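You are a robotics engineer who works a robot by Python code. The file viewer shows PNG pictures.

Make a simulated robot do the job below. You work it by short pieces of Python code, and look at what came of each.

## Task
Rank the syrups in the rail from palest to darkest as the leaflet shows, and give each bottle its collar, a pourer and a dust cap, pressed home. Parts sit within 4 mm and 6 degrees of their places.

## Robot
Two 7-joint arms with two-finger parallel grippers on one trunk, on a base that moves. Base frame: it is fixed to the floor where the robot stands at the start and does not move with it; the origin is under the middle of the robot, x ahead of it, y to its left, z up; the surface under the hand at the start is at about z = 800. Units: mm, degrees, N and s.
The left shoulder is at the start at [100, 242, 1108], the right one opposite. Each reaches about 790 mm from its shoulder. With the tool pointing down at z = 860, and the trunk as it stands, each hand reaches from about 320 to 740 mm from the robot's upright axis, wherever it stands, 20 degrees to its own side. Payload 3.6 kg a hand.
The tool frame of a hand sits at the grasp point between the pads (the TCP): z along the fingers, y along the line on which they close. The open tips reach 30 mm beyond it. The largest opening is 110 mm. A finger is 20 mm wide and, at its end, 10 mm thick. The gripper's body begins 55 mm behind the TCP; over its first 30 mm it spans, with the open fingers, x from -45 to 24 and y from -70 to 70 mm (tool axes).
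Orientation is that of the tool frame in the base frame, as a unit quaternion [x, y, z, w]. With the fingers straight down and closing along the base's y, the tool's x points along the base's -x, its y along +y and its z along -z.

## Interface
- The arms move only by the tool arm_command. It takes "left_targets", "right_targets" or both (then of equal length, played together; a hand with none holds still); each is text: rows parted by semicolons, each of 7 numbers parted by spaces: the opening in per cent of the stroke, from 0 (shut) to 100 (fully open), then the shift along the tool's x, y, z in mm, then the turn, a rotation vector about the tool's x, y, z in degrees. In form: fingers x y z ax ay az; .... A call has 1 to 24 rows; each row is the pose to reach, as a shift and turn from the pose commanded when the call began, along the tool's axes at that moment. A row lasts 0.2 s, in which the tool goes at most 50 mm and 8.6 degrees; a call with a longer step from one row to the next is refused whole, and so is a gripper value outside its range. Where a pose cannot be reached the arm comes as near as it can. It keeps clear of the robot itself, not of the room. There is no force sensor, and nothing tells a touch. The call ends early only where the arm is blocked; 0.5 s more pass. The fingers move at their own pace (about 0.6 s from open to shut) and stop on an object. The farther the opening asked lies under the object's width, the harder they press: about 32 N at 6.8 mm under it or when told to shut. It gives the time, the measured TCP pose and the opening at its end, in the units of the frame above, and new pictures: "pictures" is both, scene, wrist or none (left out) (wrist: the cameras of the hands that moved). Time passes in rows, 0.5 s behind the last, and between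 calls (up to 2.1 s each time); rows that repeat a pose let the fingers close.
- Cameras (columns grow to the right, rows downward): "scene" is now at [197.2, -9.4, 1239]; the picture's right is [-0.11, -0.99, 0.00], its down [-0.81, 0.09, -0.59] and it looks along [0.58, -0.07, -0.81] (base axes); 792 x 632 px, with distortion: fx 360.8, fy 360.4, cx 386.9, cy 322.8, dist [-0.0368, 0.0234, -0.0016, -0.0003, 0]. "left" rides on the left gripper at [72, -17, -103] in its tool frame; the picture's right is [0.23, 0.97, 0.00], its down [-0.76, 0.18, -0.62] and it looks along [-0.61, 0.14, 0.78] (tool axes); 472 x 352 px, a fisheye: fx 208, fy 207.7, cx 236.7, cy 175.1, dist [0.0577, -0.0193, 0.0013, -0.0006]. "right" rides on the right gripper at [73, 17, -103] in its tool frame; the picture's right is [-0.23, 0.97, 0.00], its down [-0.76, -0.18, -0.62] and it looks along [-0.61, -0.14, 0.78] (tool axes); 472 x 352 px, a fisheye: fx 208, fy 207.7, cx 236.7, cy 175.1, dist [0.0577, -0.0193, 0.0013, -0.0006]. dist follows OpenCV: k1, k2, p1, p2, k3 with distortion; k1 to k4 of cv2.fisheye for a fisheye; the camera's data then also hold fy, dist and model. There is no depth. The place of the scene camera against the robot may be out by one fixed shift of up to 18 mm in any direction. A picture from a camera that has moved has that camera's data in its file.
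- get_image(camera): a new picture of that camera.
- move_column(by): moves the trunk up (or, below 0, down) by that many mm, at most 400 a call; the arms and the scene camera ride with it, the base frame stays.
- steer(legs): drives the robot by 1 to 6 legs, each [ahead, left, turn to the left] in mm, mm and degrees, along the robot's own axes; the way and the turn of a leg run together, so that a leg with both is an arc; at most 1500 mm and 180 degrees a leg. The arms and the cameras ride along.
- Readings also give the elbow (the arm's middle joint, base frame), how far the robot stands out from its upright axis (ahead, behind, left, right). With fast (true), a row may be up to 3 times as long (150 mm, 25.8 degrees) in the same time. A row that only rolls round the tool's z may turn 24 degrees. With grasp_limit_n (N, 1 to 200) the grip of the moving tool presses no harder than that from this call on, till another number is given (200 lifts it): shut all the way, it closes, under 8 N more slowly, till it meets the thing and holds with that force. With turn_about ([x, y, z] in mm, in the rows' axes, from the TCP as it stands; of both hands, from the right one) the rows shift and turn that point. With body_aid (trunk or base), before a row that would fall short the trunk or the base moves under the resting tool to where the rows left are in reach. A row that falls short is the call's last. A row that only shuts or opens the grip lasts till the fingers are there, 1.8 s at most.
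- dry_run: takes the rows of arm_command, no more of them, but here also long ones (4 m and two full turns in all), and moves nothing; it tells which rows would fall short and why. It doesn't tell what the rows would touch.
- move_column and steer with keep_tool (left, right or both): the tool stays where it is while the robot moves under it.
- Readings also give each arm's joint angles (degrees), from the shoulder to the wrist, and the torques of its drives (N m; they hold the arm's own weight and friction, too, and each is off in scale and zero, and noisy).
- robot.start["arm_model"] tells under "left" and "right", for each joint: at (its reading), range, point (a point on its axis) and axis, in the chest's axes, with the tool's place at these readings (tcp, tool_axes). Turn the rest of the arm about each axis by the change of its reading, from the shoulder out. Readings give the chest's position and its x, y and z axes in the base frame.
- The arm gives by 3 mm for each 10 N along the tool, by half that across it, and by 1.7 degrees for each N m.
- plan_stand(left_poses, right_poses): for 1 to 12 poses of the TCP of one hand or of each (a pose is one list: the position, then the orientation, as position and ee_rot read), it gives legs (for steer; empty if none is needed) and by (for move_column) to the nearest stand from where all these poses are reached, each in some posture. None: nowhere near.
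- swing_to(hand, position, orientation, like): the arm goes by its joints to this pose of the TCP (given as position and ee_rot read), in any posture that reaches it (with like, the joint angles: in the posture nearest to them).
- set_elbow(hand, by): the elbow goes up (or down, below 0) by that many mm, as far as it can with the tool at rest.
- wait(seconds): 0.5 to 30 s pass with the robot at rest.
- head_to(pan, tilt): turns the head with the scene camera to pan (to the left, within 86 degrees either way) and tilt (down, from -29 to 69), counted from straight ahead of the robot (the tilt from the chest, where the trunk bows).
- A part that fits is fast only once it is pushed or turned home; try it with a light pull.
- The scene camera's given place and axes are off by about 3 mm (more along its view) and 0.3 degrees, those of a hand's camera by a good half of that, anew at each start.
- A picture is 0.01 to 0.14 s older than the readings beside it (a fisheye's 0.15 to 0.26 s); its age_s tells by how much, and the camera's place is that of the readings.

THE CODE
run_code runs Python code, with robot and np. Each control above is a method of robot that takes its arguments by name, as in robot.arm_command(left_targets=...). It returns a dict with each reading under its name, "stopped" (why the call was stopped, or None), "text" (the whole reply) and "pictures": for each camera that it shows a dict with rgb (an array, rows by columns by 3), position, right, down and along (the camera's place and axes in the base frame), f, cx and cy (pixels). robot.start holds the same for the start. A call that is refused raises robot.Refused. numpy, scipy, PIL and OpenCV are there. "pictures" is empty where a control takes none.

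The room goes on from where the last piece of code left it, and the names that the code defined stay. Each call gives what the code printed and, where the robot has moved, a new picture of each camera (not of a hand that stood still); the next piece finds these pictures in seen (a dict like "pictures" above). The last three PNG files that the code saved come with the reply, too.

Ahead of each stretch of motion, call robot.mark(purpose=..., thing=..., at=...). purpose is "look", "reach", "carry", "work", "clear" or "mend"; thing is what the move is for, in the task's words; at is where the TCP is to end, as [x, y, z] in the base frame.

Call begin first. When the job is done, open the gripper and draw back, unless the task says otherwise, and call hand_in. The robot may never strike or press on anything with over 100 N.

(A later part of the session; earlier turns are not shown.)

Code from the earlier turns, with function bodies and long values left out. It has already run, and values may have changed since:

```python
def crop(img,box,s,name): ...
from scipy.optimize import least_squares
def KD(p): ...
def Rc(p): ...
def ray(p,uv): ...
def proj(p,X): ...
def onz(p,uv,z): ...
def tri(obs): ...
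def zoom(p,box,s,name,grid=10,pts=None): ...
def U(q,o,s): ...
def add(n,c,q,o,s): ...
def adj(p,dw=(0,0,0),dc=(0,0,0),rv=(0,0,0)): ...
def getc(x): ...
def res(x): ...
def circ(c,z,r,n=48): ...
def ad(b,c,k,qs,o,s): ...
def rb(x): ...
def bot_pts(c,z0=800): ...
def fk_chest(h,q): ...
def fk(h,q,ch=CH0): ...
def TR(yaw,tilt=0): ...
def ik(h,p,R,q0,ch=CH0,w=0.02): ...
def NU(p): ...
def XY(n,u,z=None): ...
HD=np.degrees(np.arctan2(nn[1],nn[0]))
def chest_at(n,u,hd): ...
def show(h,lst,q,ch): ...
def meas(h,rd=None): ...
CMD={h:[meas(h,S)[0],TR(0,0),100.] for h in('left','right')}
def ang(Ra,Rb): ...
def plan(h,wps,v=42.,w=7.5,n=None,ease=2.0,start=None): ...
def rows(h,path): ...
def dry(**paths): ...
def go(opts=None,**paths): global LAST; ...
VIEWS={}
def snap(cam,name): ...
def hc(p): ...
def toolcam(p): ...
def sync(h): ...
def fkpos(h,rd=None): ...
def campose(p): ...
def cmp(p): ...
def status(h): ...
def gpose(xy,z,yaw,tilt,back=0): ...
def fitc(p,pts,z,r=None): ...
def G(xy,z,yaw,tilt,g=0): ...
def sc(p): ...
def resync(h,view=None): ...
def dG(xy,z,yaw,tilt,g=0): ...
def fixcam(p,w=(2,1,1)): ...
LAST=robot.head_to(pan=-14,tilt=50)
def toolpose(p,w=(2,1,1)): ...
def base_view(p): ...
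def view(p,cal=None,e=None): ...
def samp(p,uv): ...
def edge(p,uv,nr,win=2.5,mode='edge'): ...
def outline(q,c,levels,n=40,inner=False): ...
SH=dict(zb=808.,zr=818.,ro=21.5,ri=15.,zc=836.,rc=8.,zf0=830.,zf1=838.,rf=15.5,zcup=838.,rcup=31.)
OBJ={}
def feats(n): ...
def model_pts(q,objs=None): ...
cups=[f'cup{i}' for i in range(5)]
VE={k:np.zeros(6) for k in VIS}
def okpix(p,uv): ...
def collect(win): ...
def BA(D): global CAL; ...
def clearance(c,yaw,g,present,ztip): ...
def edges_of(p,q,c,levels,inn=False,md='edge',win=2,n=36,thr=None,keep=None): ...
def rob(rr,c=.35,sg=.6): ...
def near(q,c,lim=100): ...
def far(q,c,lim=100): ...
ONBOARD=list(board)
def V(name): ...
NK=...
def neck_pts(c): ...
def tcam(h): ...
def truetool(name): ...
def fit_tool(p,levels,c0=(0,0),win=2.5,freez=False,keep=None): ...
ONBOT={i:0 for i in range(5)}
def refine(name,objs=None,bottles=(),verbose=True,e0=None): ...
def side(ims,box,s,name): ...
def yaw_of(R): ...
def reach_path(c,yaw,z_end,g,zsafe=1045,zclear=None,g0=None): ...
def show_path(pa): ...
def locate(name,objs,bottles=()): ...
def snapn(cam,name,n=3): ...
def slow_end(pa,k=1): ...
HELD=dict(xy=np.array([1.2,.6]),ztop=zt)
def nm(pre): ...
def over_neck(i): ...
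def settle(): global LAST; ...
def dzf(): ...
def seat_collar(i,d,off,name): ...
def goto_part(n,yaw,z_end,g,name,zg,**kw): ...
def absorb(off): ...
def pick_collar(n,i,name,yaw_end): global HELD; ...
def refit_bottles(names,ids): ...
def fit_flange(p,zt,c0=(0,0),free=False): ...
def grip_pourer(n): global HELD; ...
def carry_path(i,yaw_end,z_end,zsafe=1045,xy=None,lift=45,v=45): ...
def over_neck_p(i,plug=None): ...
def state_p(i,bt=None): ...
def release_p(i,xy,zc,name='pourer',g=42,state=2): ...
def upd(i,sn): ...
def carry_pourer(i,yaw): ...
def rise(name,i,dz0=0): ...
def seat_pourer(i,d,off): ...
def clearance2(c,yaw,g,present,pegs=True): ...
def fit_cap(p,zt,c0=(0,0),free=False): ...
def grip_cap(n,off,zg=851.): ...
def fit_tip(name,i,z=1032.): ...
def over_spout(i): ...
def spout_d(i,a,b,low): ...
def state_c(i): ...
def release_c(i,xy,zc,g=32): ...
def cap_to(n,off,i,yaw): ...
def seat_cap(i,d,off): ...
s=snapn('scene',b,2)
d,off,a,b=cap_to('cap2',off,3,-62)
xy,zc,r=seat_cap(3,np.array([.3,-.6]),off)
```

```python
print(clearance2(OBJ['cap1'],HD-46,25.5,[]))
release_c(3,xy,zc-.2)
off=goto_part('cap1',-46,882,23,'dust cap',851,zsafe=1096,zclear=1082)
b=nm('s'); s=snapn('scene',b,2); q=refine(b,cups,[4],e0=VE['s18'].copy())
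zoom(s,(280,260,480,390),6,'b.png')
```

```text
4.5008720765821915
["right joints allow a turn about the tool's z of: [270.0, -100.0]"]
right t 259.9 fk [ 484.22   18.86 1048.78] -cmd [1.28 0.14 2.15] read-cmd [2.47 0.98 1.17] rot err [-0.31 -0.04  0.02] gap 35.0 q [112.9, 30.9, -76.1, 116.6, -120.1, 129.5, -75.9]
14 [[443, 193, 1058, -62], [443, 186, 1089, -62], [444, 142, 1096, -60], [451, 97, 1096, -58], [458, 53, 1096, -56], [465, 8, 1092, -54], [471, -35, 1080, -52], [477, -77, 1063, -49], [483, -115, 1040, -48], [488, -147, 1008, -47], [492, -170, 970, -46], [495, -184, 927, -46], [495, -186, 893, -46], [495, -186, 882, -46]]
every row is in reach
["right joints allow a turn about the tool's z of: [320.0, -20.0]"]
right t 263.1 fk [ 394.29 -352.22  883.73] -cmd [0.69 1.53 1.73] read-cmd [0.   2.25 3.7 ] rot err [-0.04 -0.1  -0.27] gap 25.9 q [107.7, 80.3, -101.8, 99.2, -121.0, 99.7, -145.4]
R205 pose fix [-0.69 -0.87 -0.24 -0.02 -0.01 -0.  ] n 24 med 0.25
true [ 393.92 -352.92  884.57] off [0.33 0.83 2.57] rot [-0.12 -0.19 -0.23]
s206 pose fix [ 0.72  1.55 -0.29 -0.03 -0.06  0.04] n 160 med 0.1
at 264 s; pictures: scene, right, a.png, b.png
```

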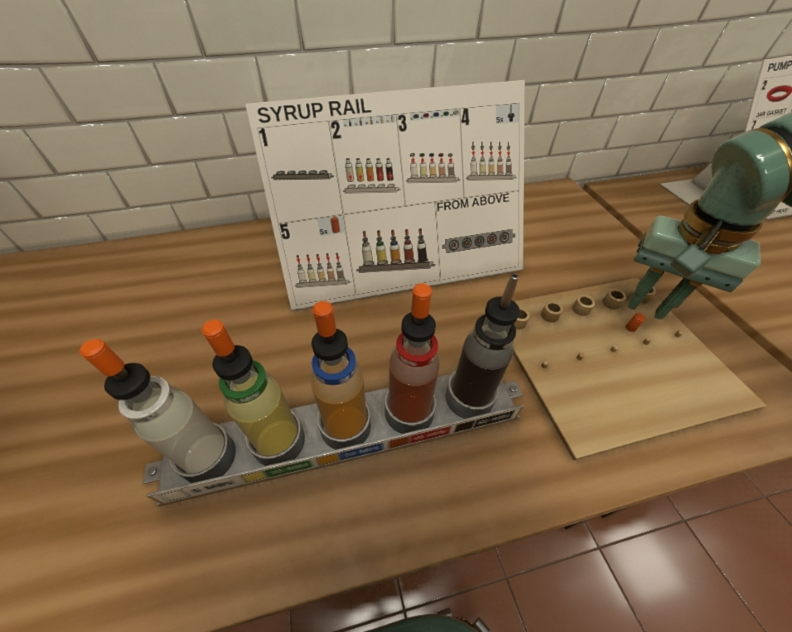

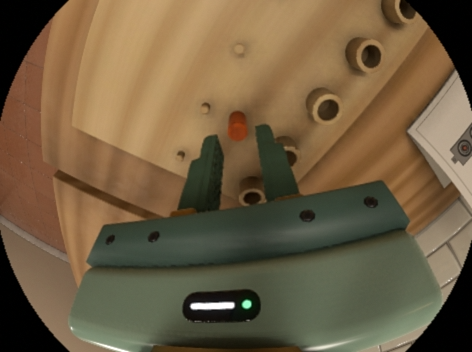

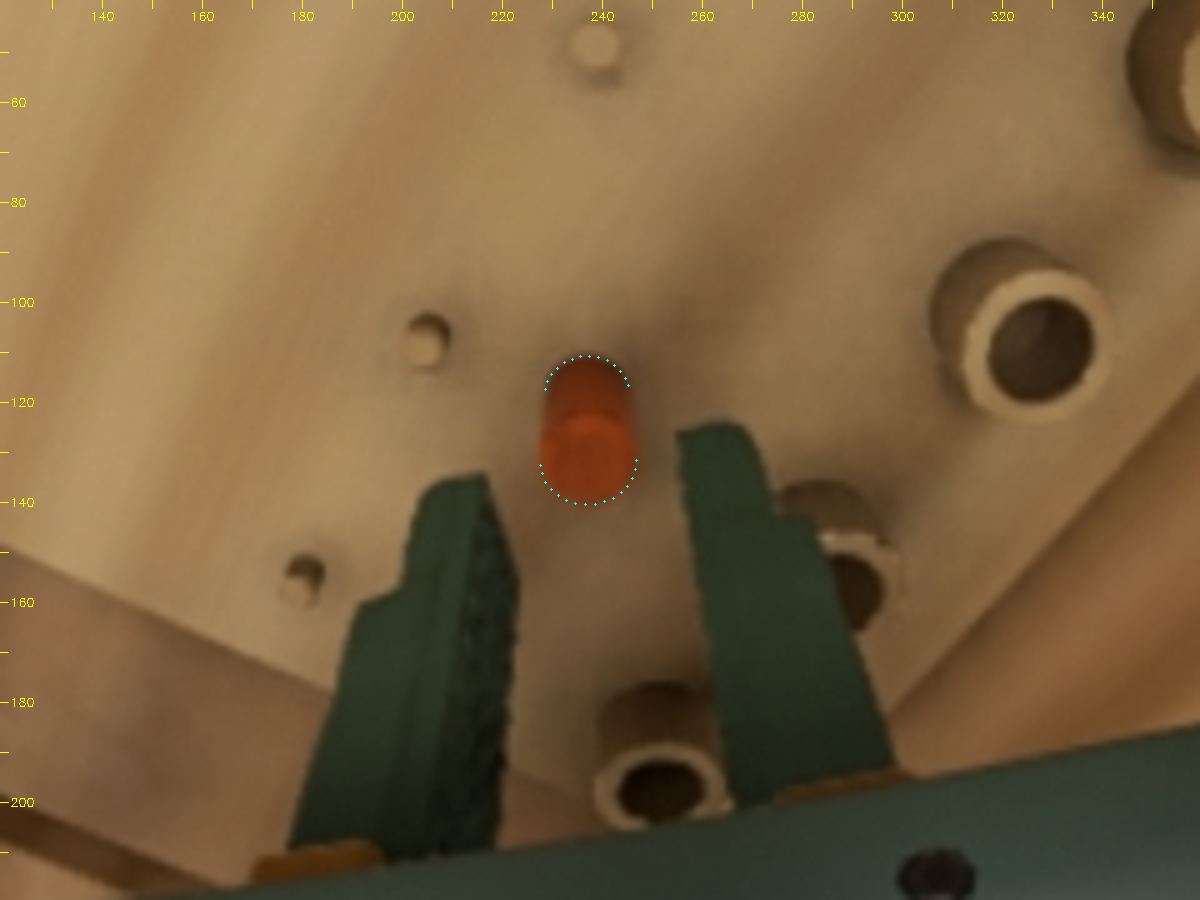

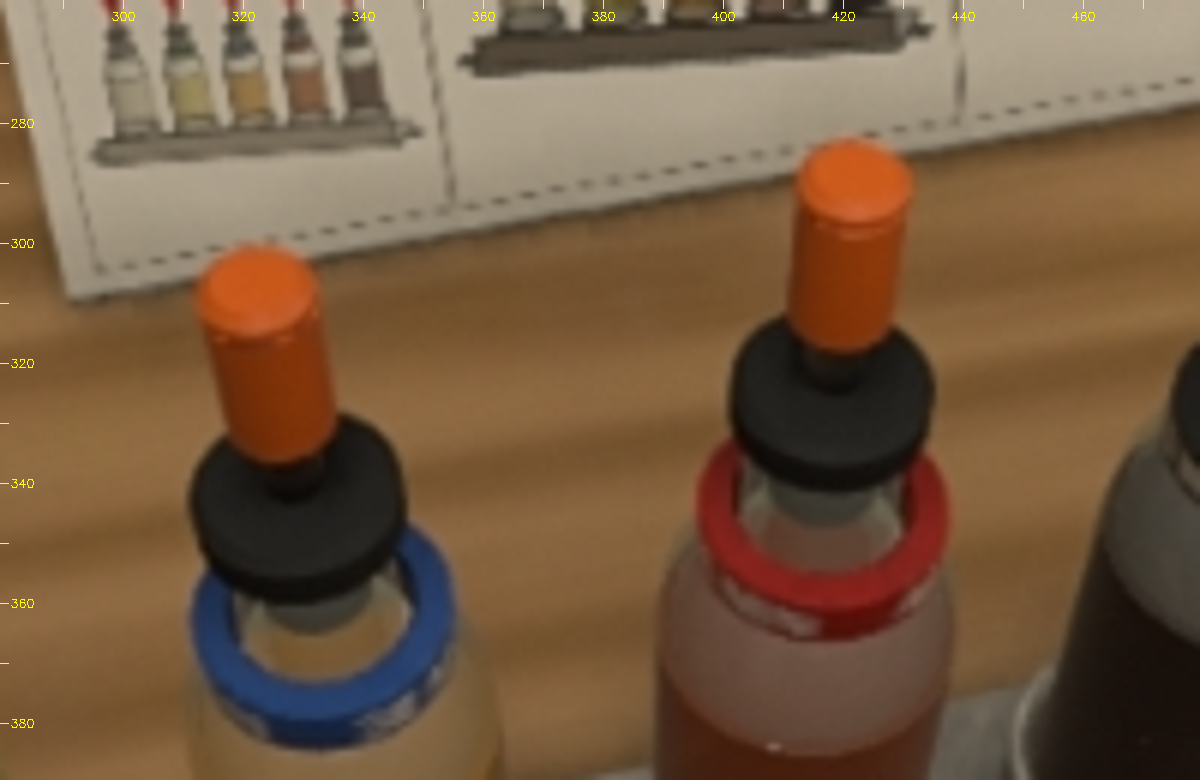

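```python
def grip_cap(n,off,zg=851.):
    absorb(off); c=OBJ[n]; Rr=CMD['right'][1]; g=CMD['right'][2]
    pa=plan('right',[(np.r_[c,CMD['right'][0][2]-8],Rr,g),(np.r_[c,zg],Rr,g)],v=20,ease=1.5)
    go(right=pa+[(np.r_[c,zg],Rr,g),(np.r_[c,zg],Rr,0),(np.r_[c,zg],Rr,0)])
    a=nm('R'); v=snapn('right',a,3); tt,of=locate(a,ONBOARD+cups); ONBOARD.remove(n)
    zt=tt[0][2]-SH['zc']; x,pts=fit_cap(v,zt); print('ztop',zt,'held',x,'from board',tt[1].T@(np.r_[c,SH['zc']]-tt[0]))
    HELD.update(xy=x[:2],ztop=zt,view=a); return of
off[2]=1.3
d,off,a,b=cap_to('cap1',off,4,-62)
```

```text
["right joints allow a turn about the tool's z of: [310.0, -30.0]"]
right t 265.5 fk [ 394.93 -353.54  851.63] -cmd [1.33 0.22 0.63] read-cmd [ 2.8  -0.45  0.6 ] rot err [-0.1  -0.17 -0.25] gap 15.1 q [103.2, 79.4, -102.5, 97.9, -119.5, 93.0, -142.7]
R207 pose fix [-1.58 -0.63  0.18 -0.01 -0.03 -0.  ] n 16 med 0.09
true [ 393.56 -354.35  851.77] off [-0.04 -0.6   0.77] rot [-0.16 -0.11 -0.21]
ztop 14.2588001349759 held [ 0.6   0.26 -0.  ] from board [ 0.58  0.25 14.26]
13 [[495, -186, 860, -46], [495, -186, 885, -46], [495, -183, 926, -46], [492, -168, 966, -47], [489, -146, 1003, -49], [485, -118, 1035, -50], [482, -82, 1059, -52], [479, -43, 1077, -55], [474, -3, 1089, -57], [466, 39, 1096, -59], [454, 77, 1091, -61], [447, 101, 1084, -62], [444, 108, 1081, -62]]
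every row is in reach
clear 4 7.0
["right joints allow a turn about the tool's z of: [280.0, -80.0]"]
right t 268.5 fk [ 452.81  -59.12 1081.58] -cmd [0.11 1.33 0.84] read-cmd [ 0.4   0.05 -0.24] rot err [-0.12 -0.06  0.11] gap 15.1 q [117.7, 46.1, -75.6, 119.4, -118.2, 135.0, -90.5]
R208 pose fix [-0.32  0.27  0.07  0.01  0.01  0.02] n 85 med 0.19
true [ 452.74  -59.45 1081.11] off [0.04 1.   0.37] rot [-0.08 -0.13  0.14]
s209 pose fix [ 0.72  1.62 -0.36 -0.03 -0.05  0.03] n 236 med 0.1
held [ 0.51  0.01 -0.  ] [0.6  0.26]
cap bottom [ 452.9   -58.94 1039.37] d [-0.01 -0.88]
flange wrist [0.33 0.36] scene [-0.16  0.08]
d [ 0.15 -0.62]
at 269 s; pictures: scene, right, a.png, b.png, c.png
```

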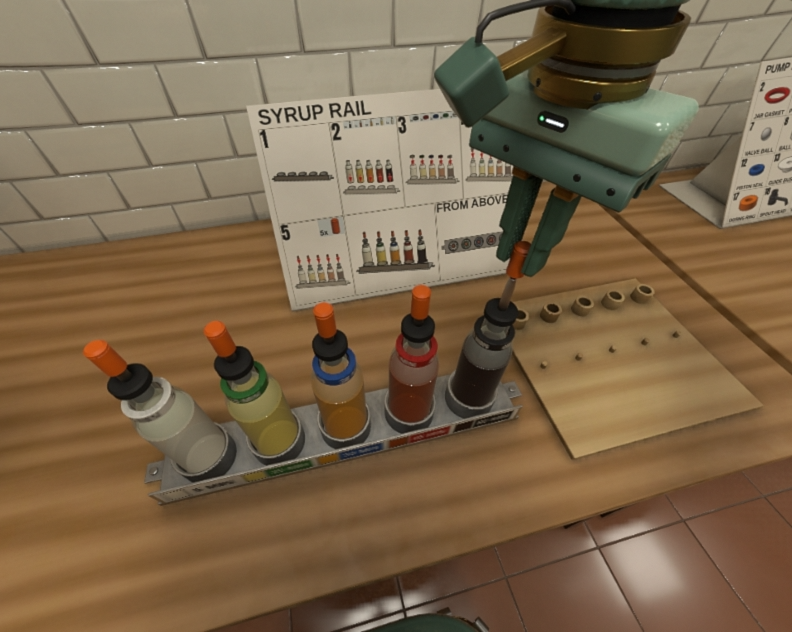

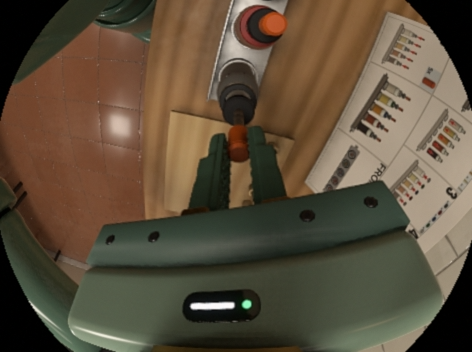

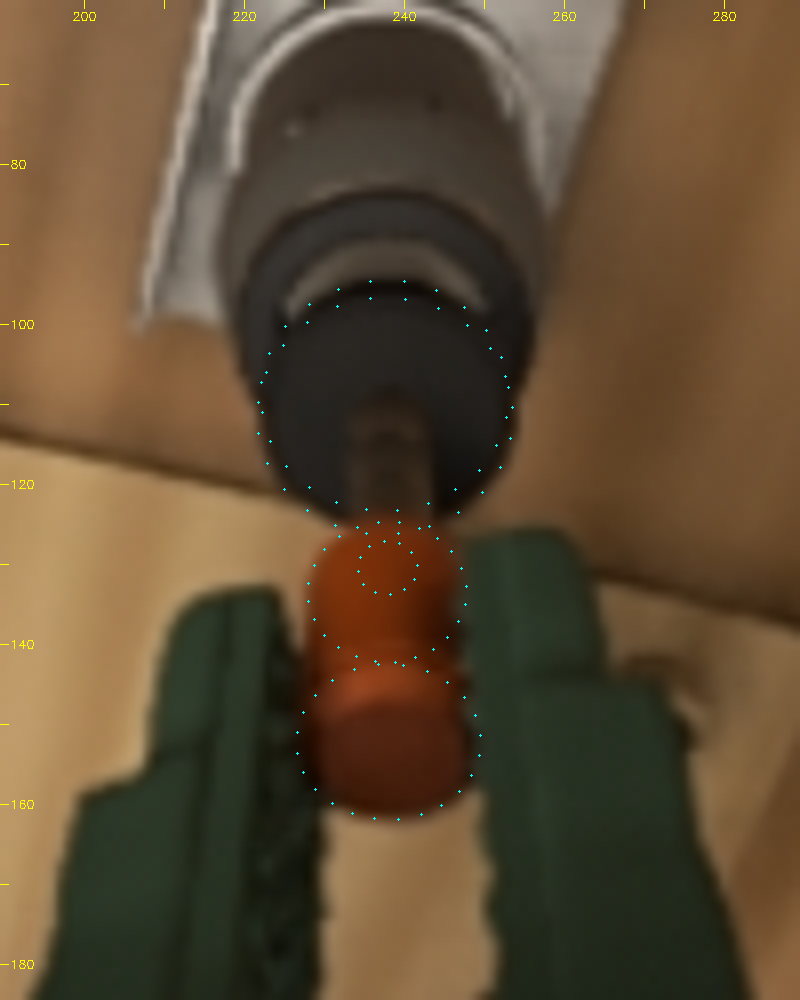

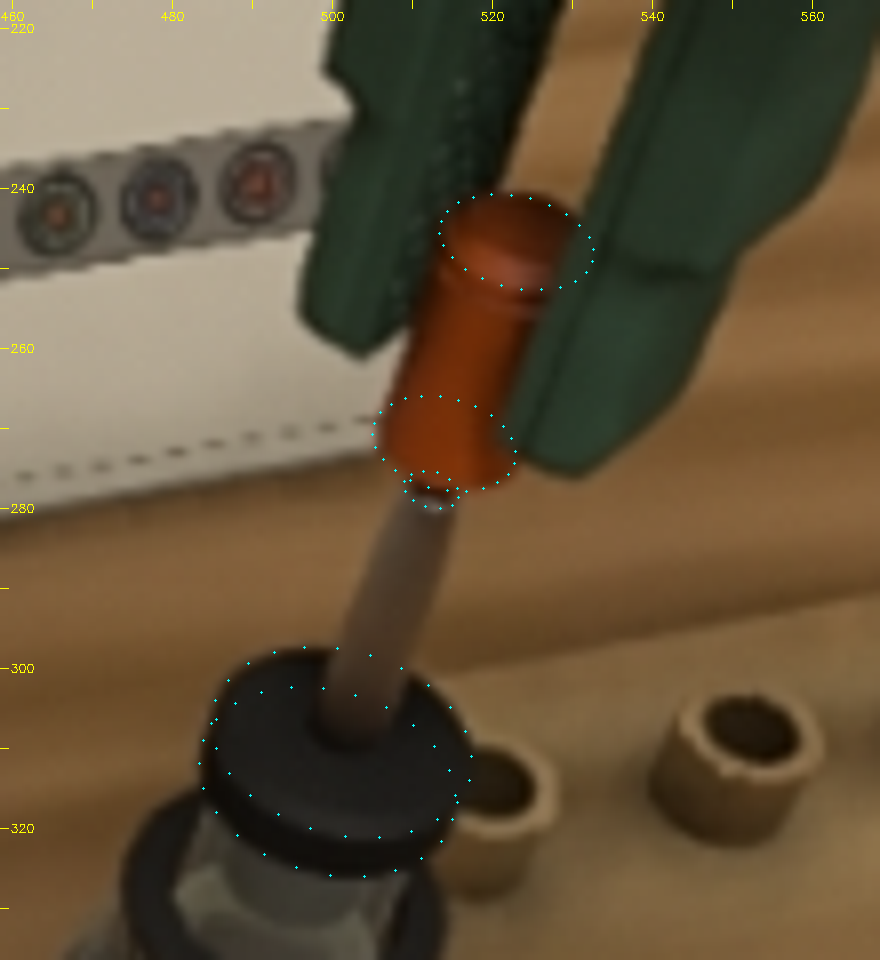

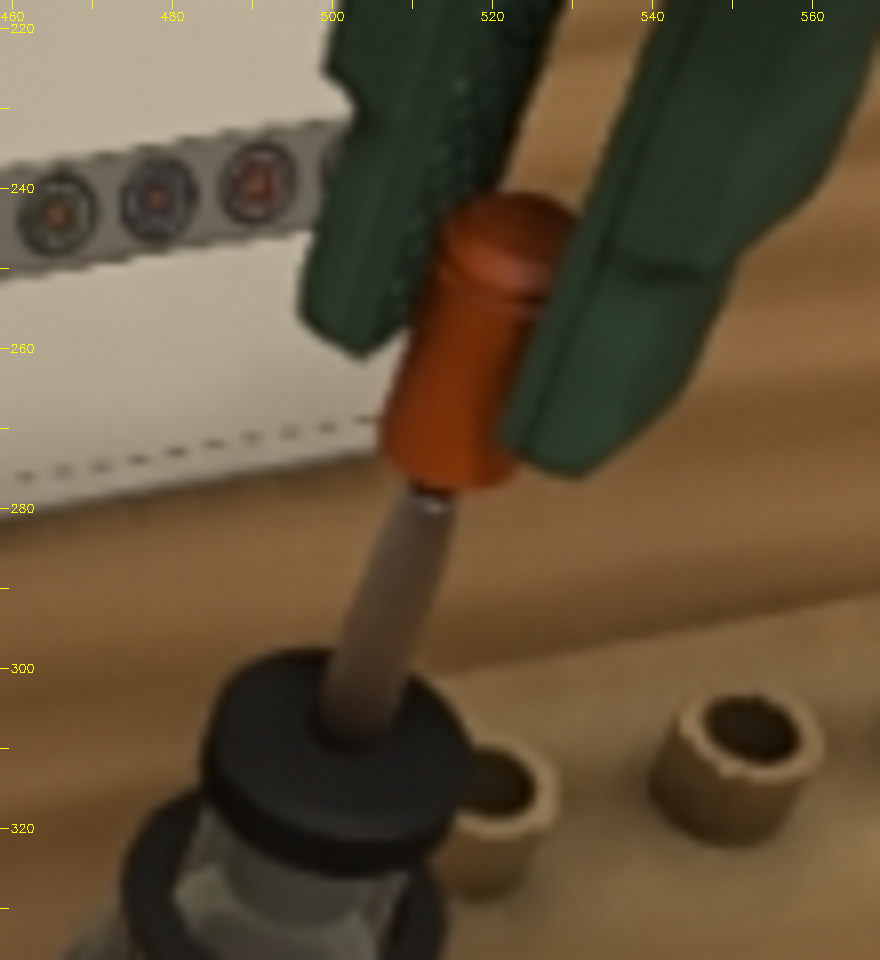

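```python
xy,zc,r=seat_cap(4,np.array([.2,-.45]),off)
```

```text
["right joints allow a turn about the tool's z of: [280.0, -90.0]"]
right t 270.1 fk [ 453.75  -60.25 1069.11] -cmd [0.85 0.65 1.73] read-cmd [ 1.8  -0.2   1.02] rot err [-0.14 -0.29  0.04] gap 15.1 q [115.9, 46.7, -75.8, 120.6, -118.9, 133.3, -89.3]
catch 0.868829164705403
["right joints allow a turn about the tool's z of: [280.0, -90.0]"]
right t 271.5 fk [ 453.02  -59.64 1049.03] -cmd [0.12 1.25 8.35] read-cmd [ 0.8  -0.8   9.12] rot err [-0.23 -0.4   0.1 ] gap 15.1 q [113.1, 47.4, -76.3, 122.4, -120.0, 130.8, -87.5]
press 7.984233213212065
R210 pose fix [-0.23  0.17 -0.11  0.02  0.    0.01] n 62 med 0.1
true [ 452.84  -60.13 1049.4 ] off [-0.06  0.77  8.72] rot [-0.19 -0.38  0.06]
held [ 0.71 -0.11 -0.  ] [0.6  0.26] cap top z 1035.1424397681878
["right joints allow a turn about the tool's z of: [280.0, -90.0]"]
right t 272.3 fk [ 455.92  -59.66 1053.1 ] -cmd [ 3.02  1.24 -0.78] read-cmd [ 3.1  -0.1  -1.18] rot err [-0.13 -0.1   0.18] gap 15.1 q [113.8, 47.1, -76.4, 121.8, -119.6, 131.3, -88.0]
pull -1.5343021674518695
R212 pose fix [-0.5  -0.91 -0.03 -0.02 -0.    0.  ] n 62 med 0.09
true [ 454.9   -61.08 1052.8 ] off [ 2.   -0.18 -1.07] rot [-0.11 -0.06  0.2 ]
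held [ 0.71 -0.13 -0.  ] [0.6  0.26] cap top z 1038.5461550285618
bottle rose 3.7300000000000004
at 272 s; pictures: scene, right, c.png, b.png
```

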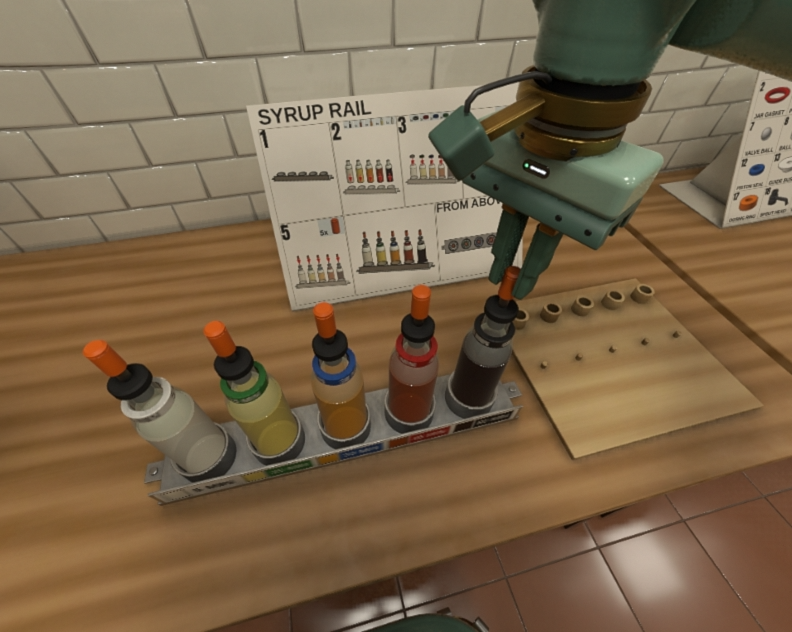

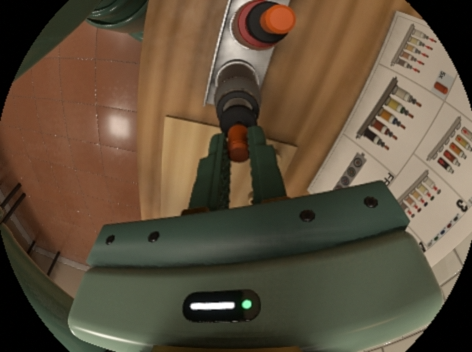

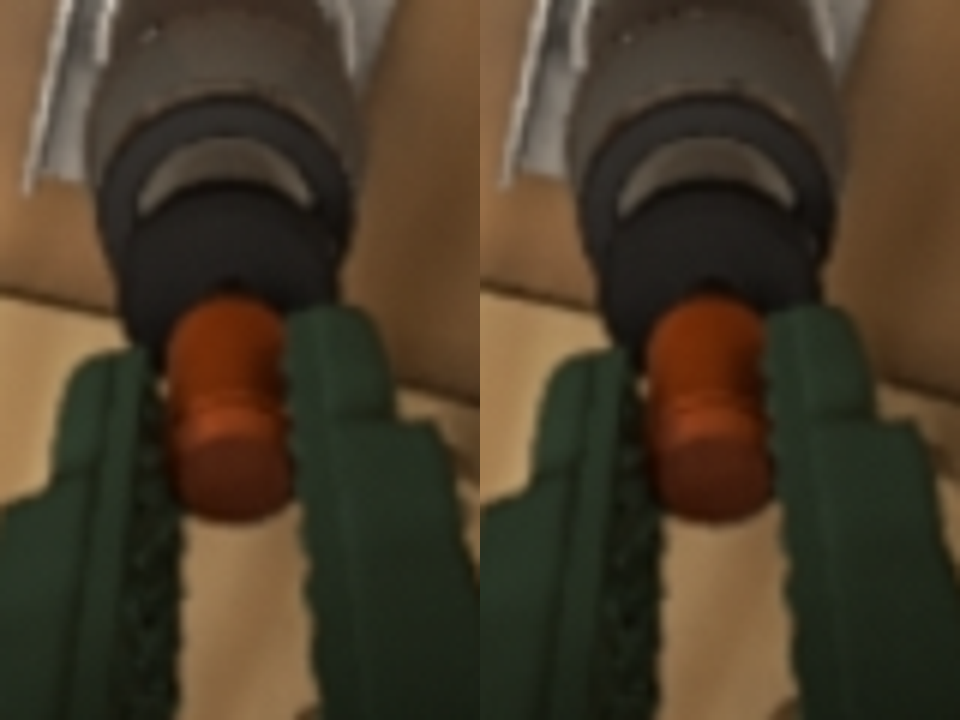

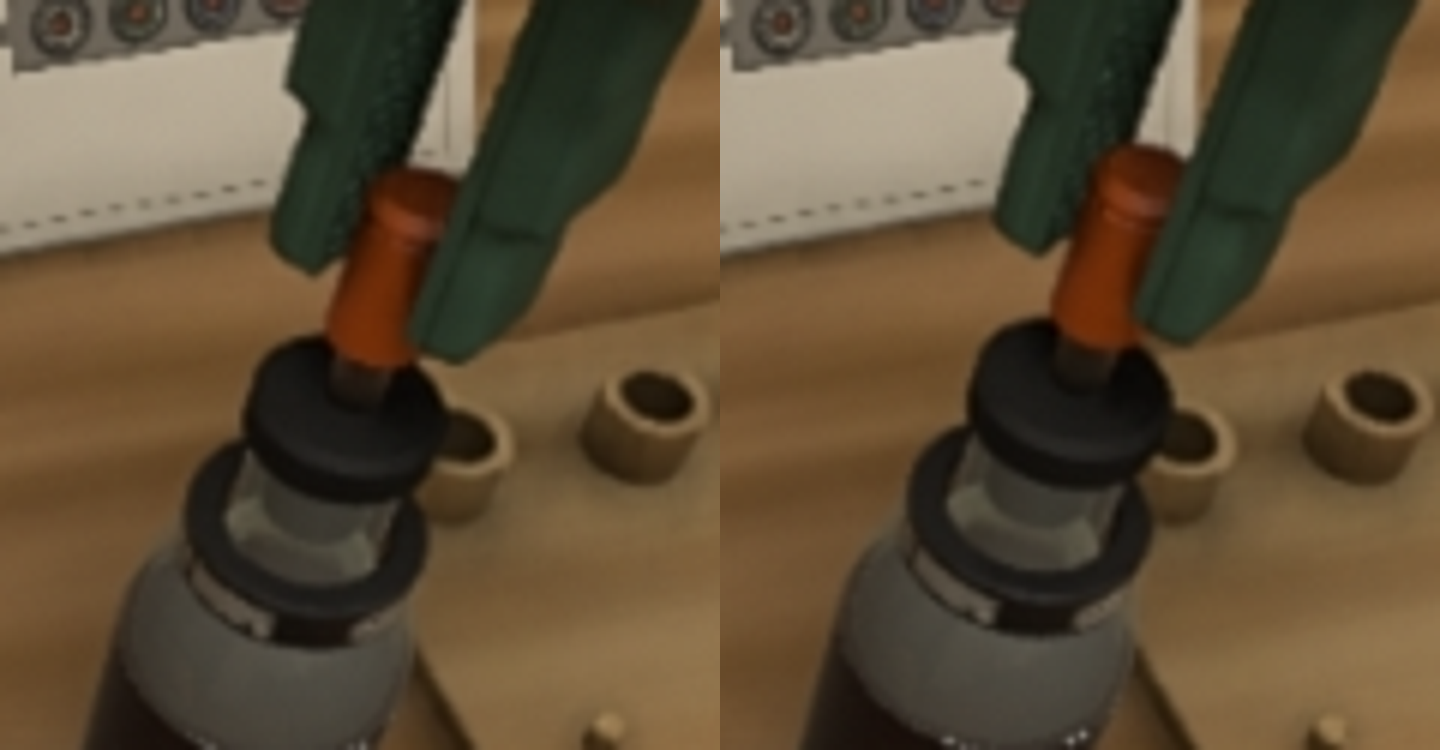

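```python
Rr=CMD['right'][1]; zr_=zc-1.0
end=XY(420,-60,1100)
pa=[(np.r_[xy,zc+1],Rr,0),(np.r_[xy,zr_],Rr,0),(np.r_[xy,zr_],Rr,0),(np.r_[xy,zr_],Rr,34),(np.r_[xy,zr_],Rr,34)]
pb=plan('right',[(np.r_[xy,1084],Rr,45),(XY(438,65,1100),Rr,70),(end,Rr,100)],v=40,start=pa[-1]); show_path(pb)
t=dry(right=pa+pb); print(t); assert t.startswith('every')
robot.mark(purpose="clear",thing="dust cap",at=list(end.round(1)))
go(right=pa[:-1]); assert LAST['right_finger_gap']>28; ONBOT[4]=3
go(right=pb); settle()
b=nm('s'); s=snapn('scene',b,4); q=refine(b,cups,[],e0=VE['s18'].copy())
zoom(s,(60,270,320,520),5,'a.png'); zoom(s,(290,255,550,480),5,'b.png')
a=nm('R'); v=snapn('right',a,3); zoom(v,(130,0,350,140),6,'c.png')
```

```text
8 [[444, 108, 1057, -62], [444, 108, 1083, -62], [440, 79, 1099, -62], [435, 44, 1100, -62], [430, 9, 1100, -62], [425, -25, 1100, -62], [421, -51, 1100, -62], [420, -60, 1100, -62]]
every row is in reach
["right joints allow a turn about the tool's z of: [280.0, -90.0]"]
right t 273.3 fk [ 455.82  -60.03 1049.85] -cmd [2.92 0.87 1.47] read-cmd [ 2.   -0.9  -0.18] rot err [-0.11 -0.17  0.15] gap 38.0 q [113.3, 47.3, -76.5, 122.1, -119.8, 130.8, -87.7]
["right joints allow a turn about the tool's z of: [310.0, -50.0]"]
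right t 275.3 fk [ 372.   -206.64 1101.37] -cmd [2.55 1.96 1.37] read-cmd [ 0.66 -0.2   0.7 ] rot err [-0.06 -0.15  0.21] gap 109.4 q [134.8, 74.3, -90.3, 118.7, -125.5, 146.5, -128.0]
s214 pose fix [ 0.73  1.52 -0.68 -0.02 -0.06  0.04] n 142 med 0.1
at 276 s; pictures: scene, right, a.png, b.png, c.png
```

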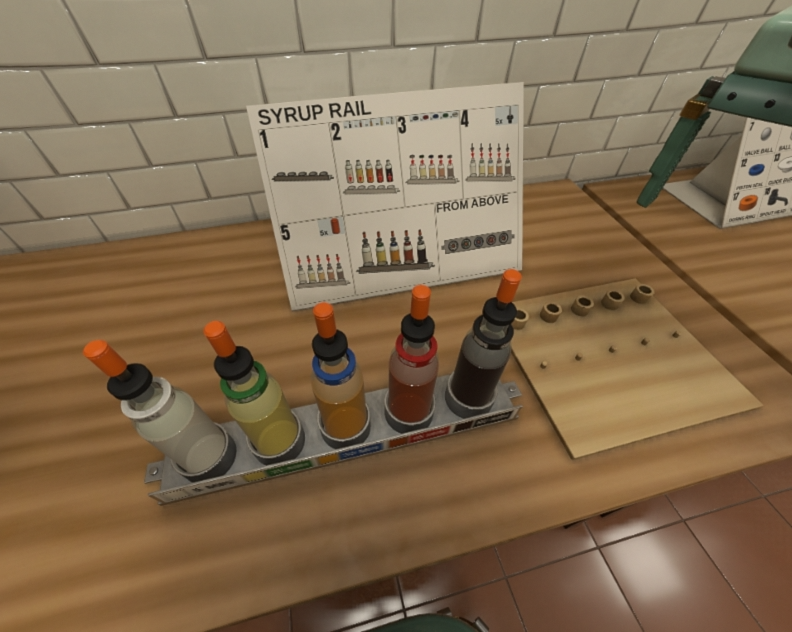

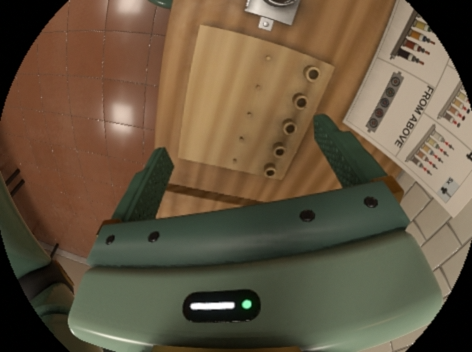

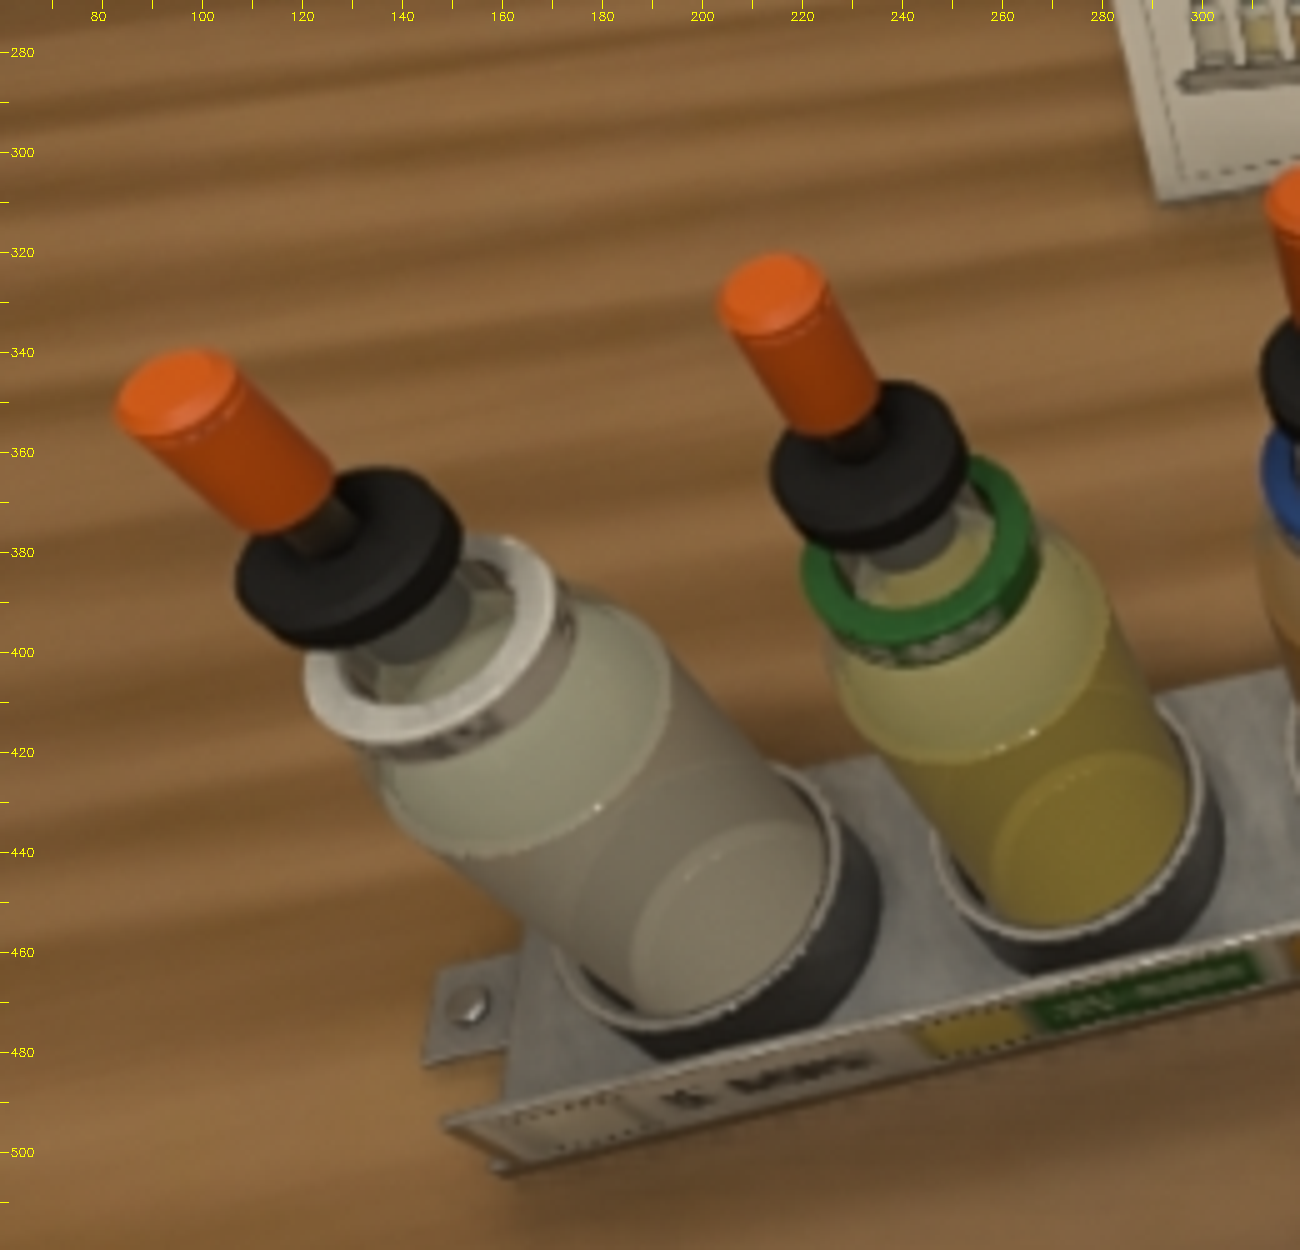

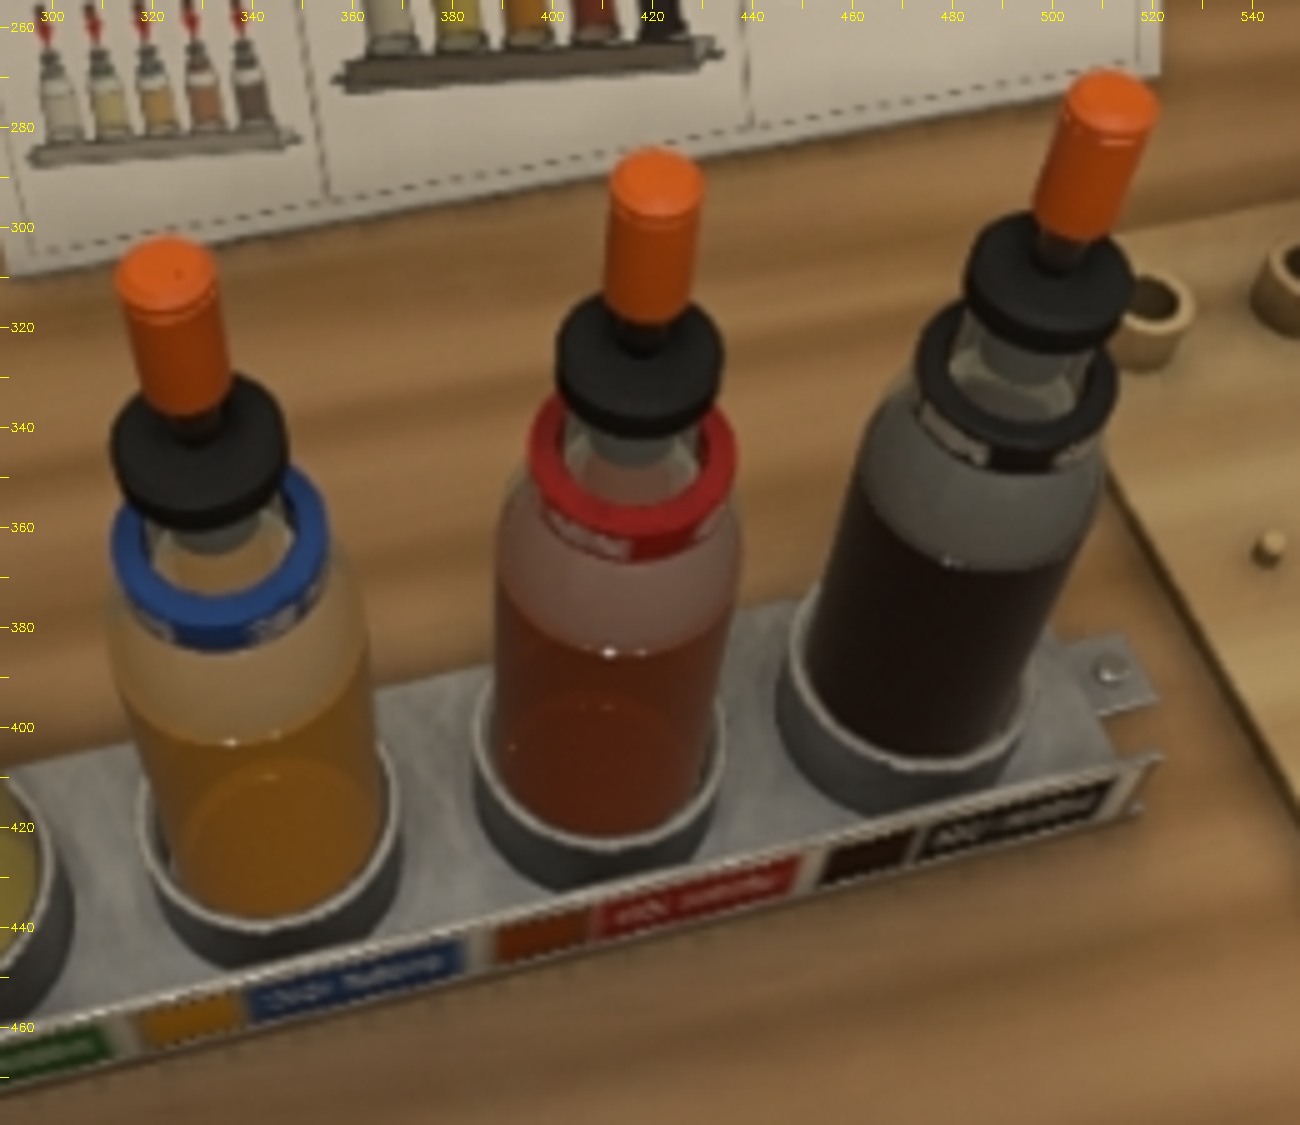

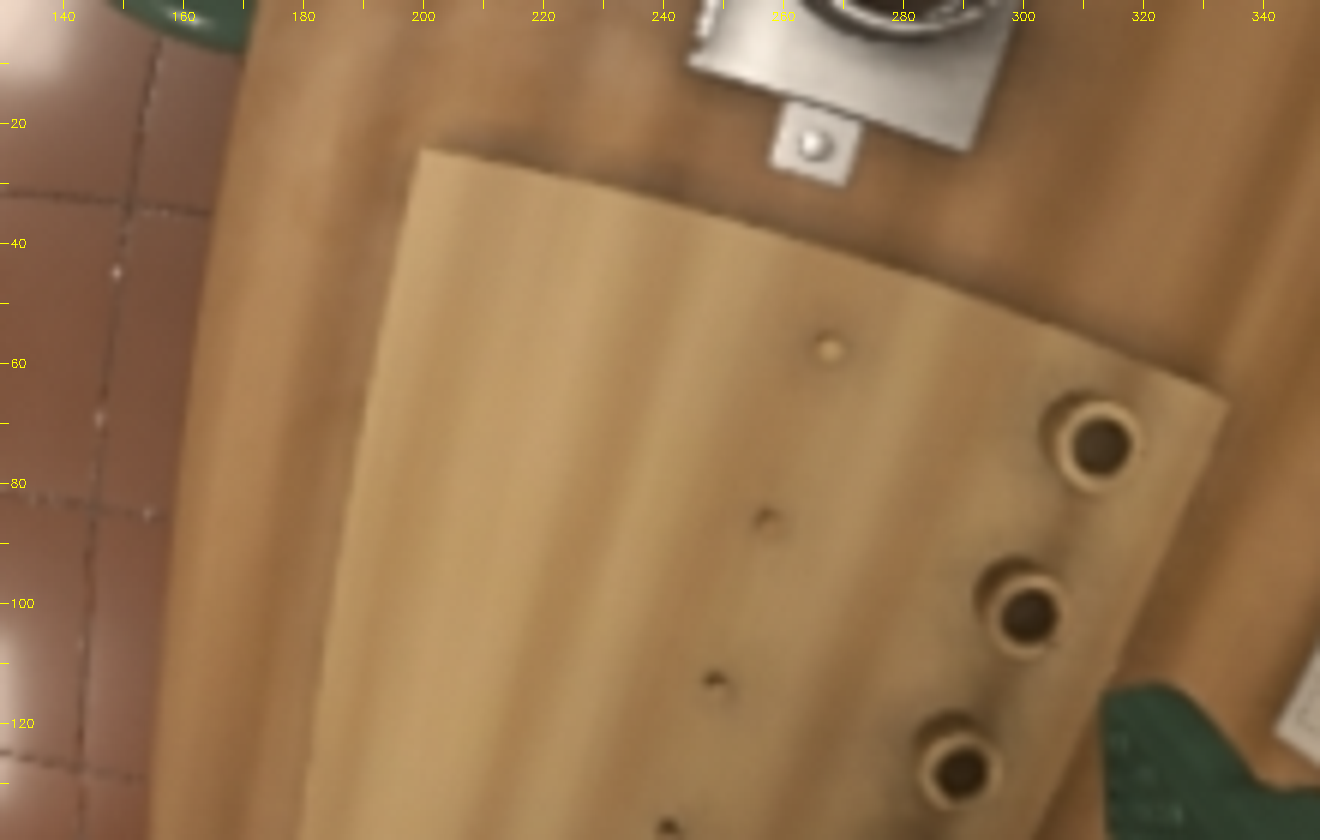

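```python
p=VIEWS[b]; qq=V(b); pts=[]
def fit_sil(L,c,free=True,wins=(2.5,1.5,1.2),keep=None):
    x=np.r_[c,0.]
    for win in wins:
        Lz=[(z+x[2],r) for z,r in L]; o=edges_of(p,qq,x[:2],Lz,win=win,thr=4,n=60,keep=keep); zr=np.array(L)[o[:,1].astype(int)]
        x=least_squares(lambda x:np.r_[rob(np.sum((proj(qq,np.c_[x[:2]+np.c_[np.cos(o[:,0]),np.sin(o[:,0])]*zr[:,1:],zr[:,0]+x[2]])-o[:,2:4])*o[:,4:6],1)),x[2]/(3 if free else .01)],x).x
    return x
for i in range(5):
    cup=OBJ[f'cup{i}']
    f=fit_sil([(990.5,SH['rf']),(983.2,SH['rf'])],NK[i],free=False); c=fit_sil([(1035.5,SH['rc']),(1008,SH['rc'])],f[:2],free=False)
    print(i,'pourer-cup',(f[:2]-cup).round(1),'cap-pourer',(c[:2]-f[:2]).round(1),'bottle z',rise(b,i))
    pts+= [circ(f[:2],990.5,SH['rf'],20),circ(f[:2],1035.5,SH['rc'],16),circ(f[:2],1008,SH['rc'],16)]
zoom(p,(60,250,550,520),3,'a.png',pts=proj(qq,np.vstack(pts)))
print(LAST['left_finger_gap'],LAST['right_finger_gap'],LAST['left_position'])
```

```text
0 pourer-cup [ 0.7 -0.9] cap-pourer [-0.6 -0.3] bottle z -0.27
1 pourer-cup [-1.1 -1.3] cap-pourer [-0.7 -0.1] bottle z -1.33
2 pourer-cup [-1.6 -1.1] cap-pourer [-0.7  0.2] bottle z -0.16
3 pourer-cup [-0.5  0.2] cap-pourer [-0.6  0.4] bottle z 1.16
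4 pourer-cup [-0.1  1.3] cap-pourer [-0.6  0.6] bottle z -0.67
64.8 109.4 [671.1, 478.7, 1059.6]
at 276 s; pictures: a.png
```

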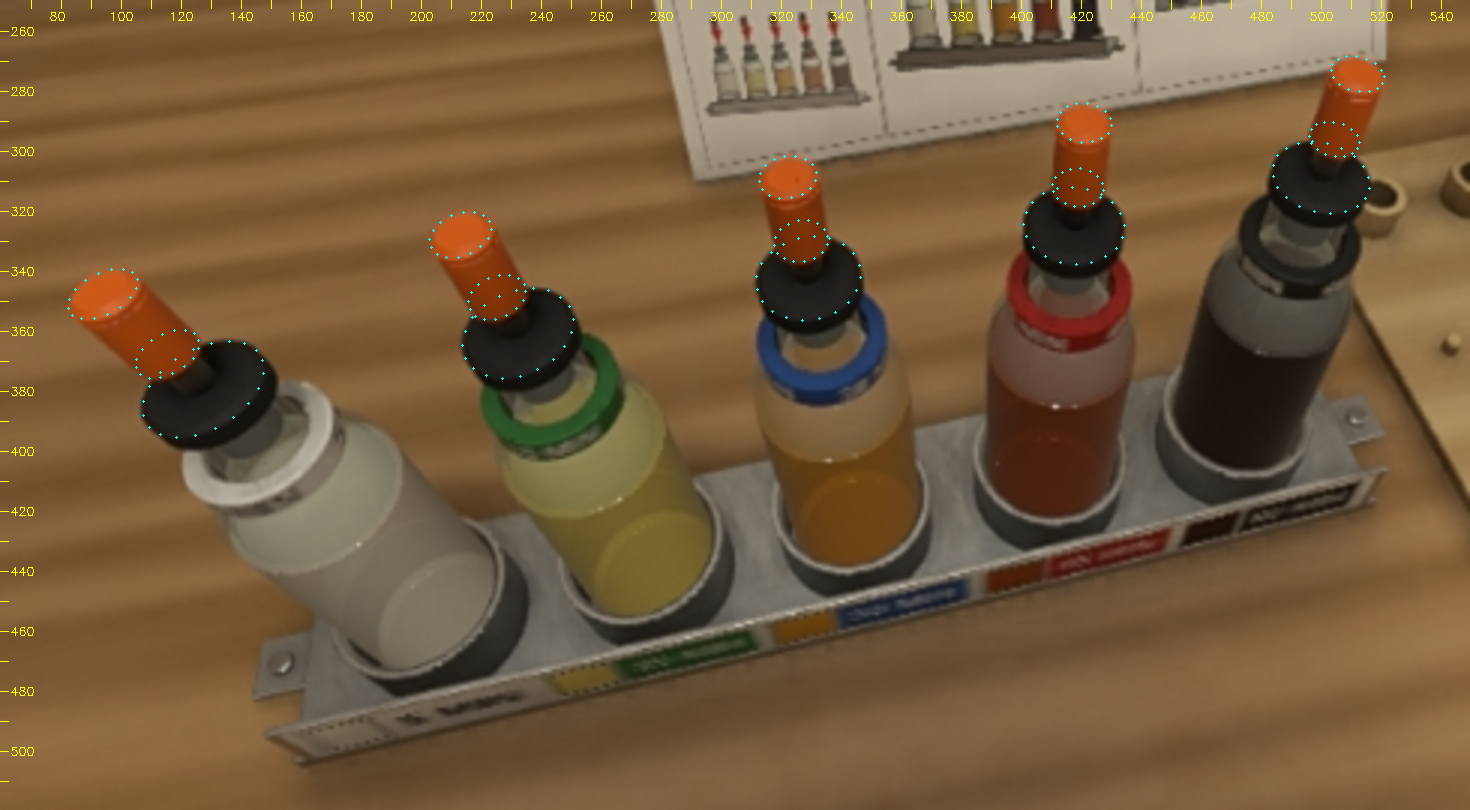

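Request:
hand_in()

```text
Handed in.
```

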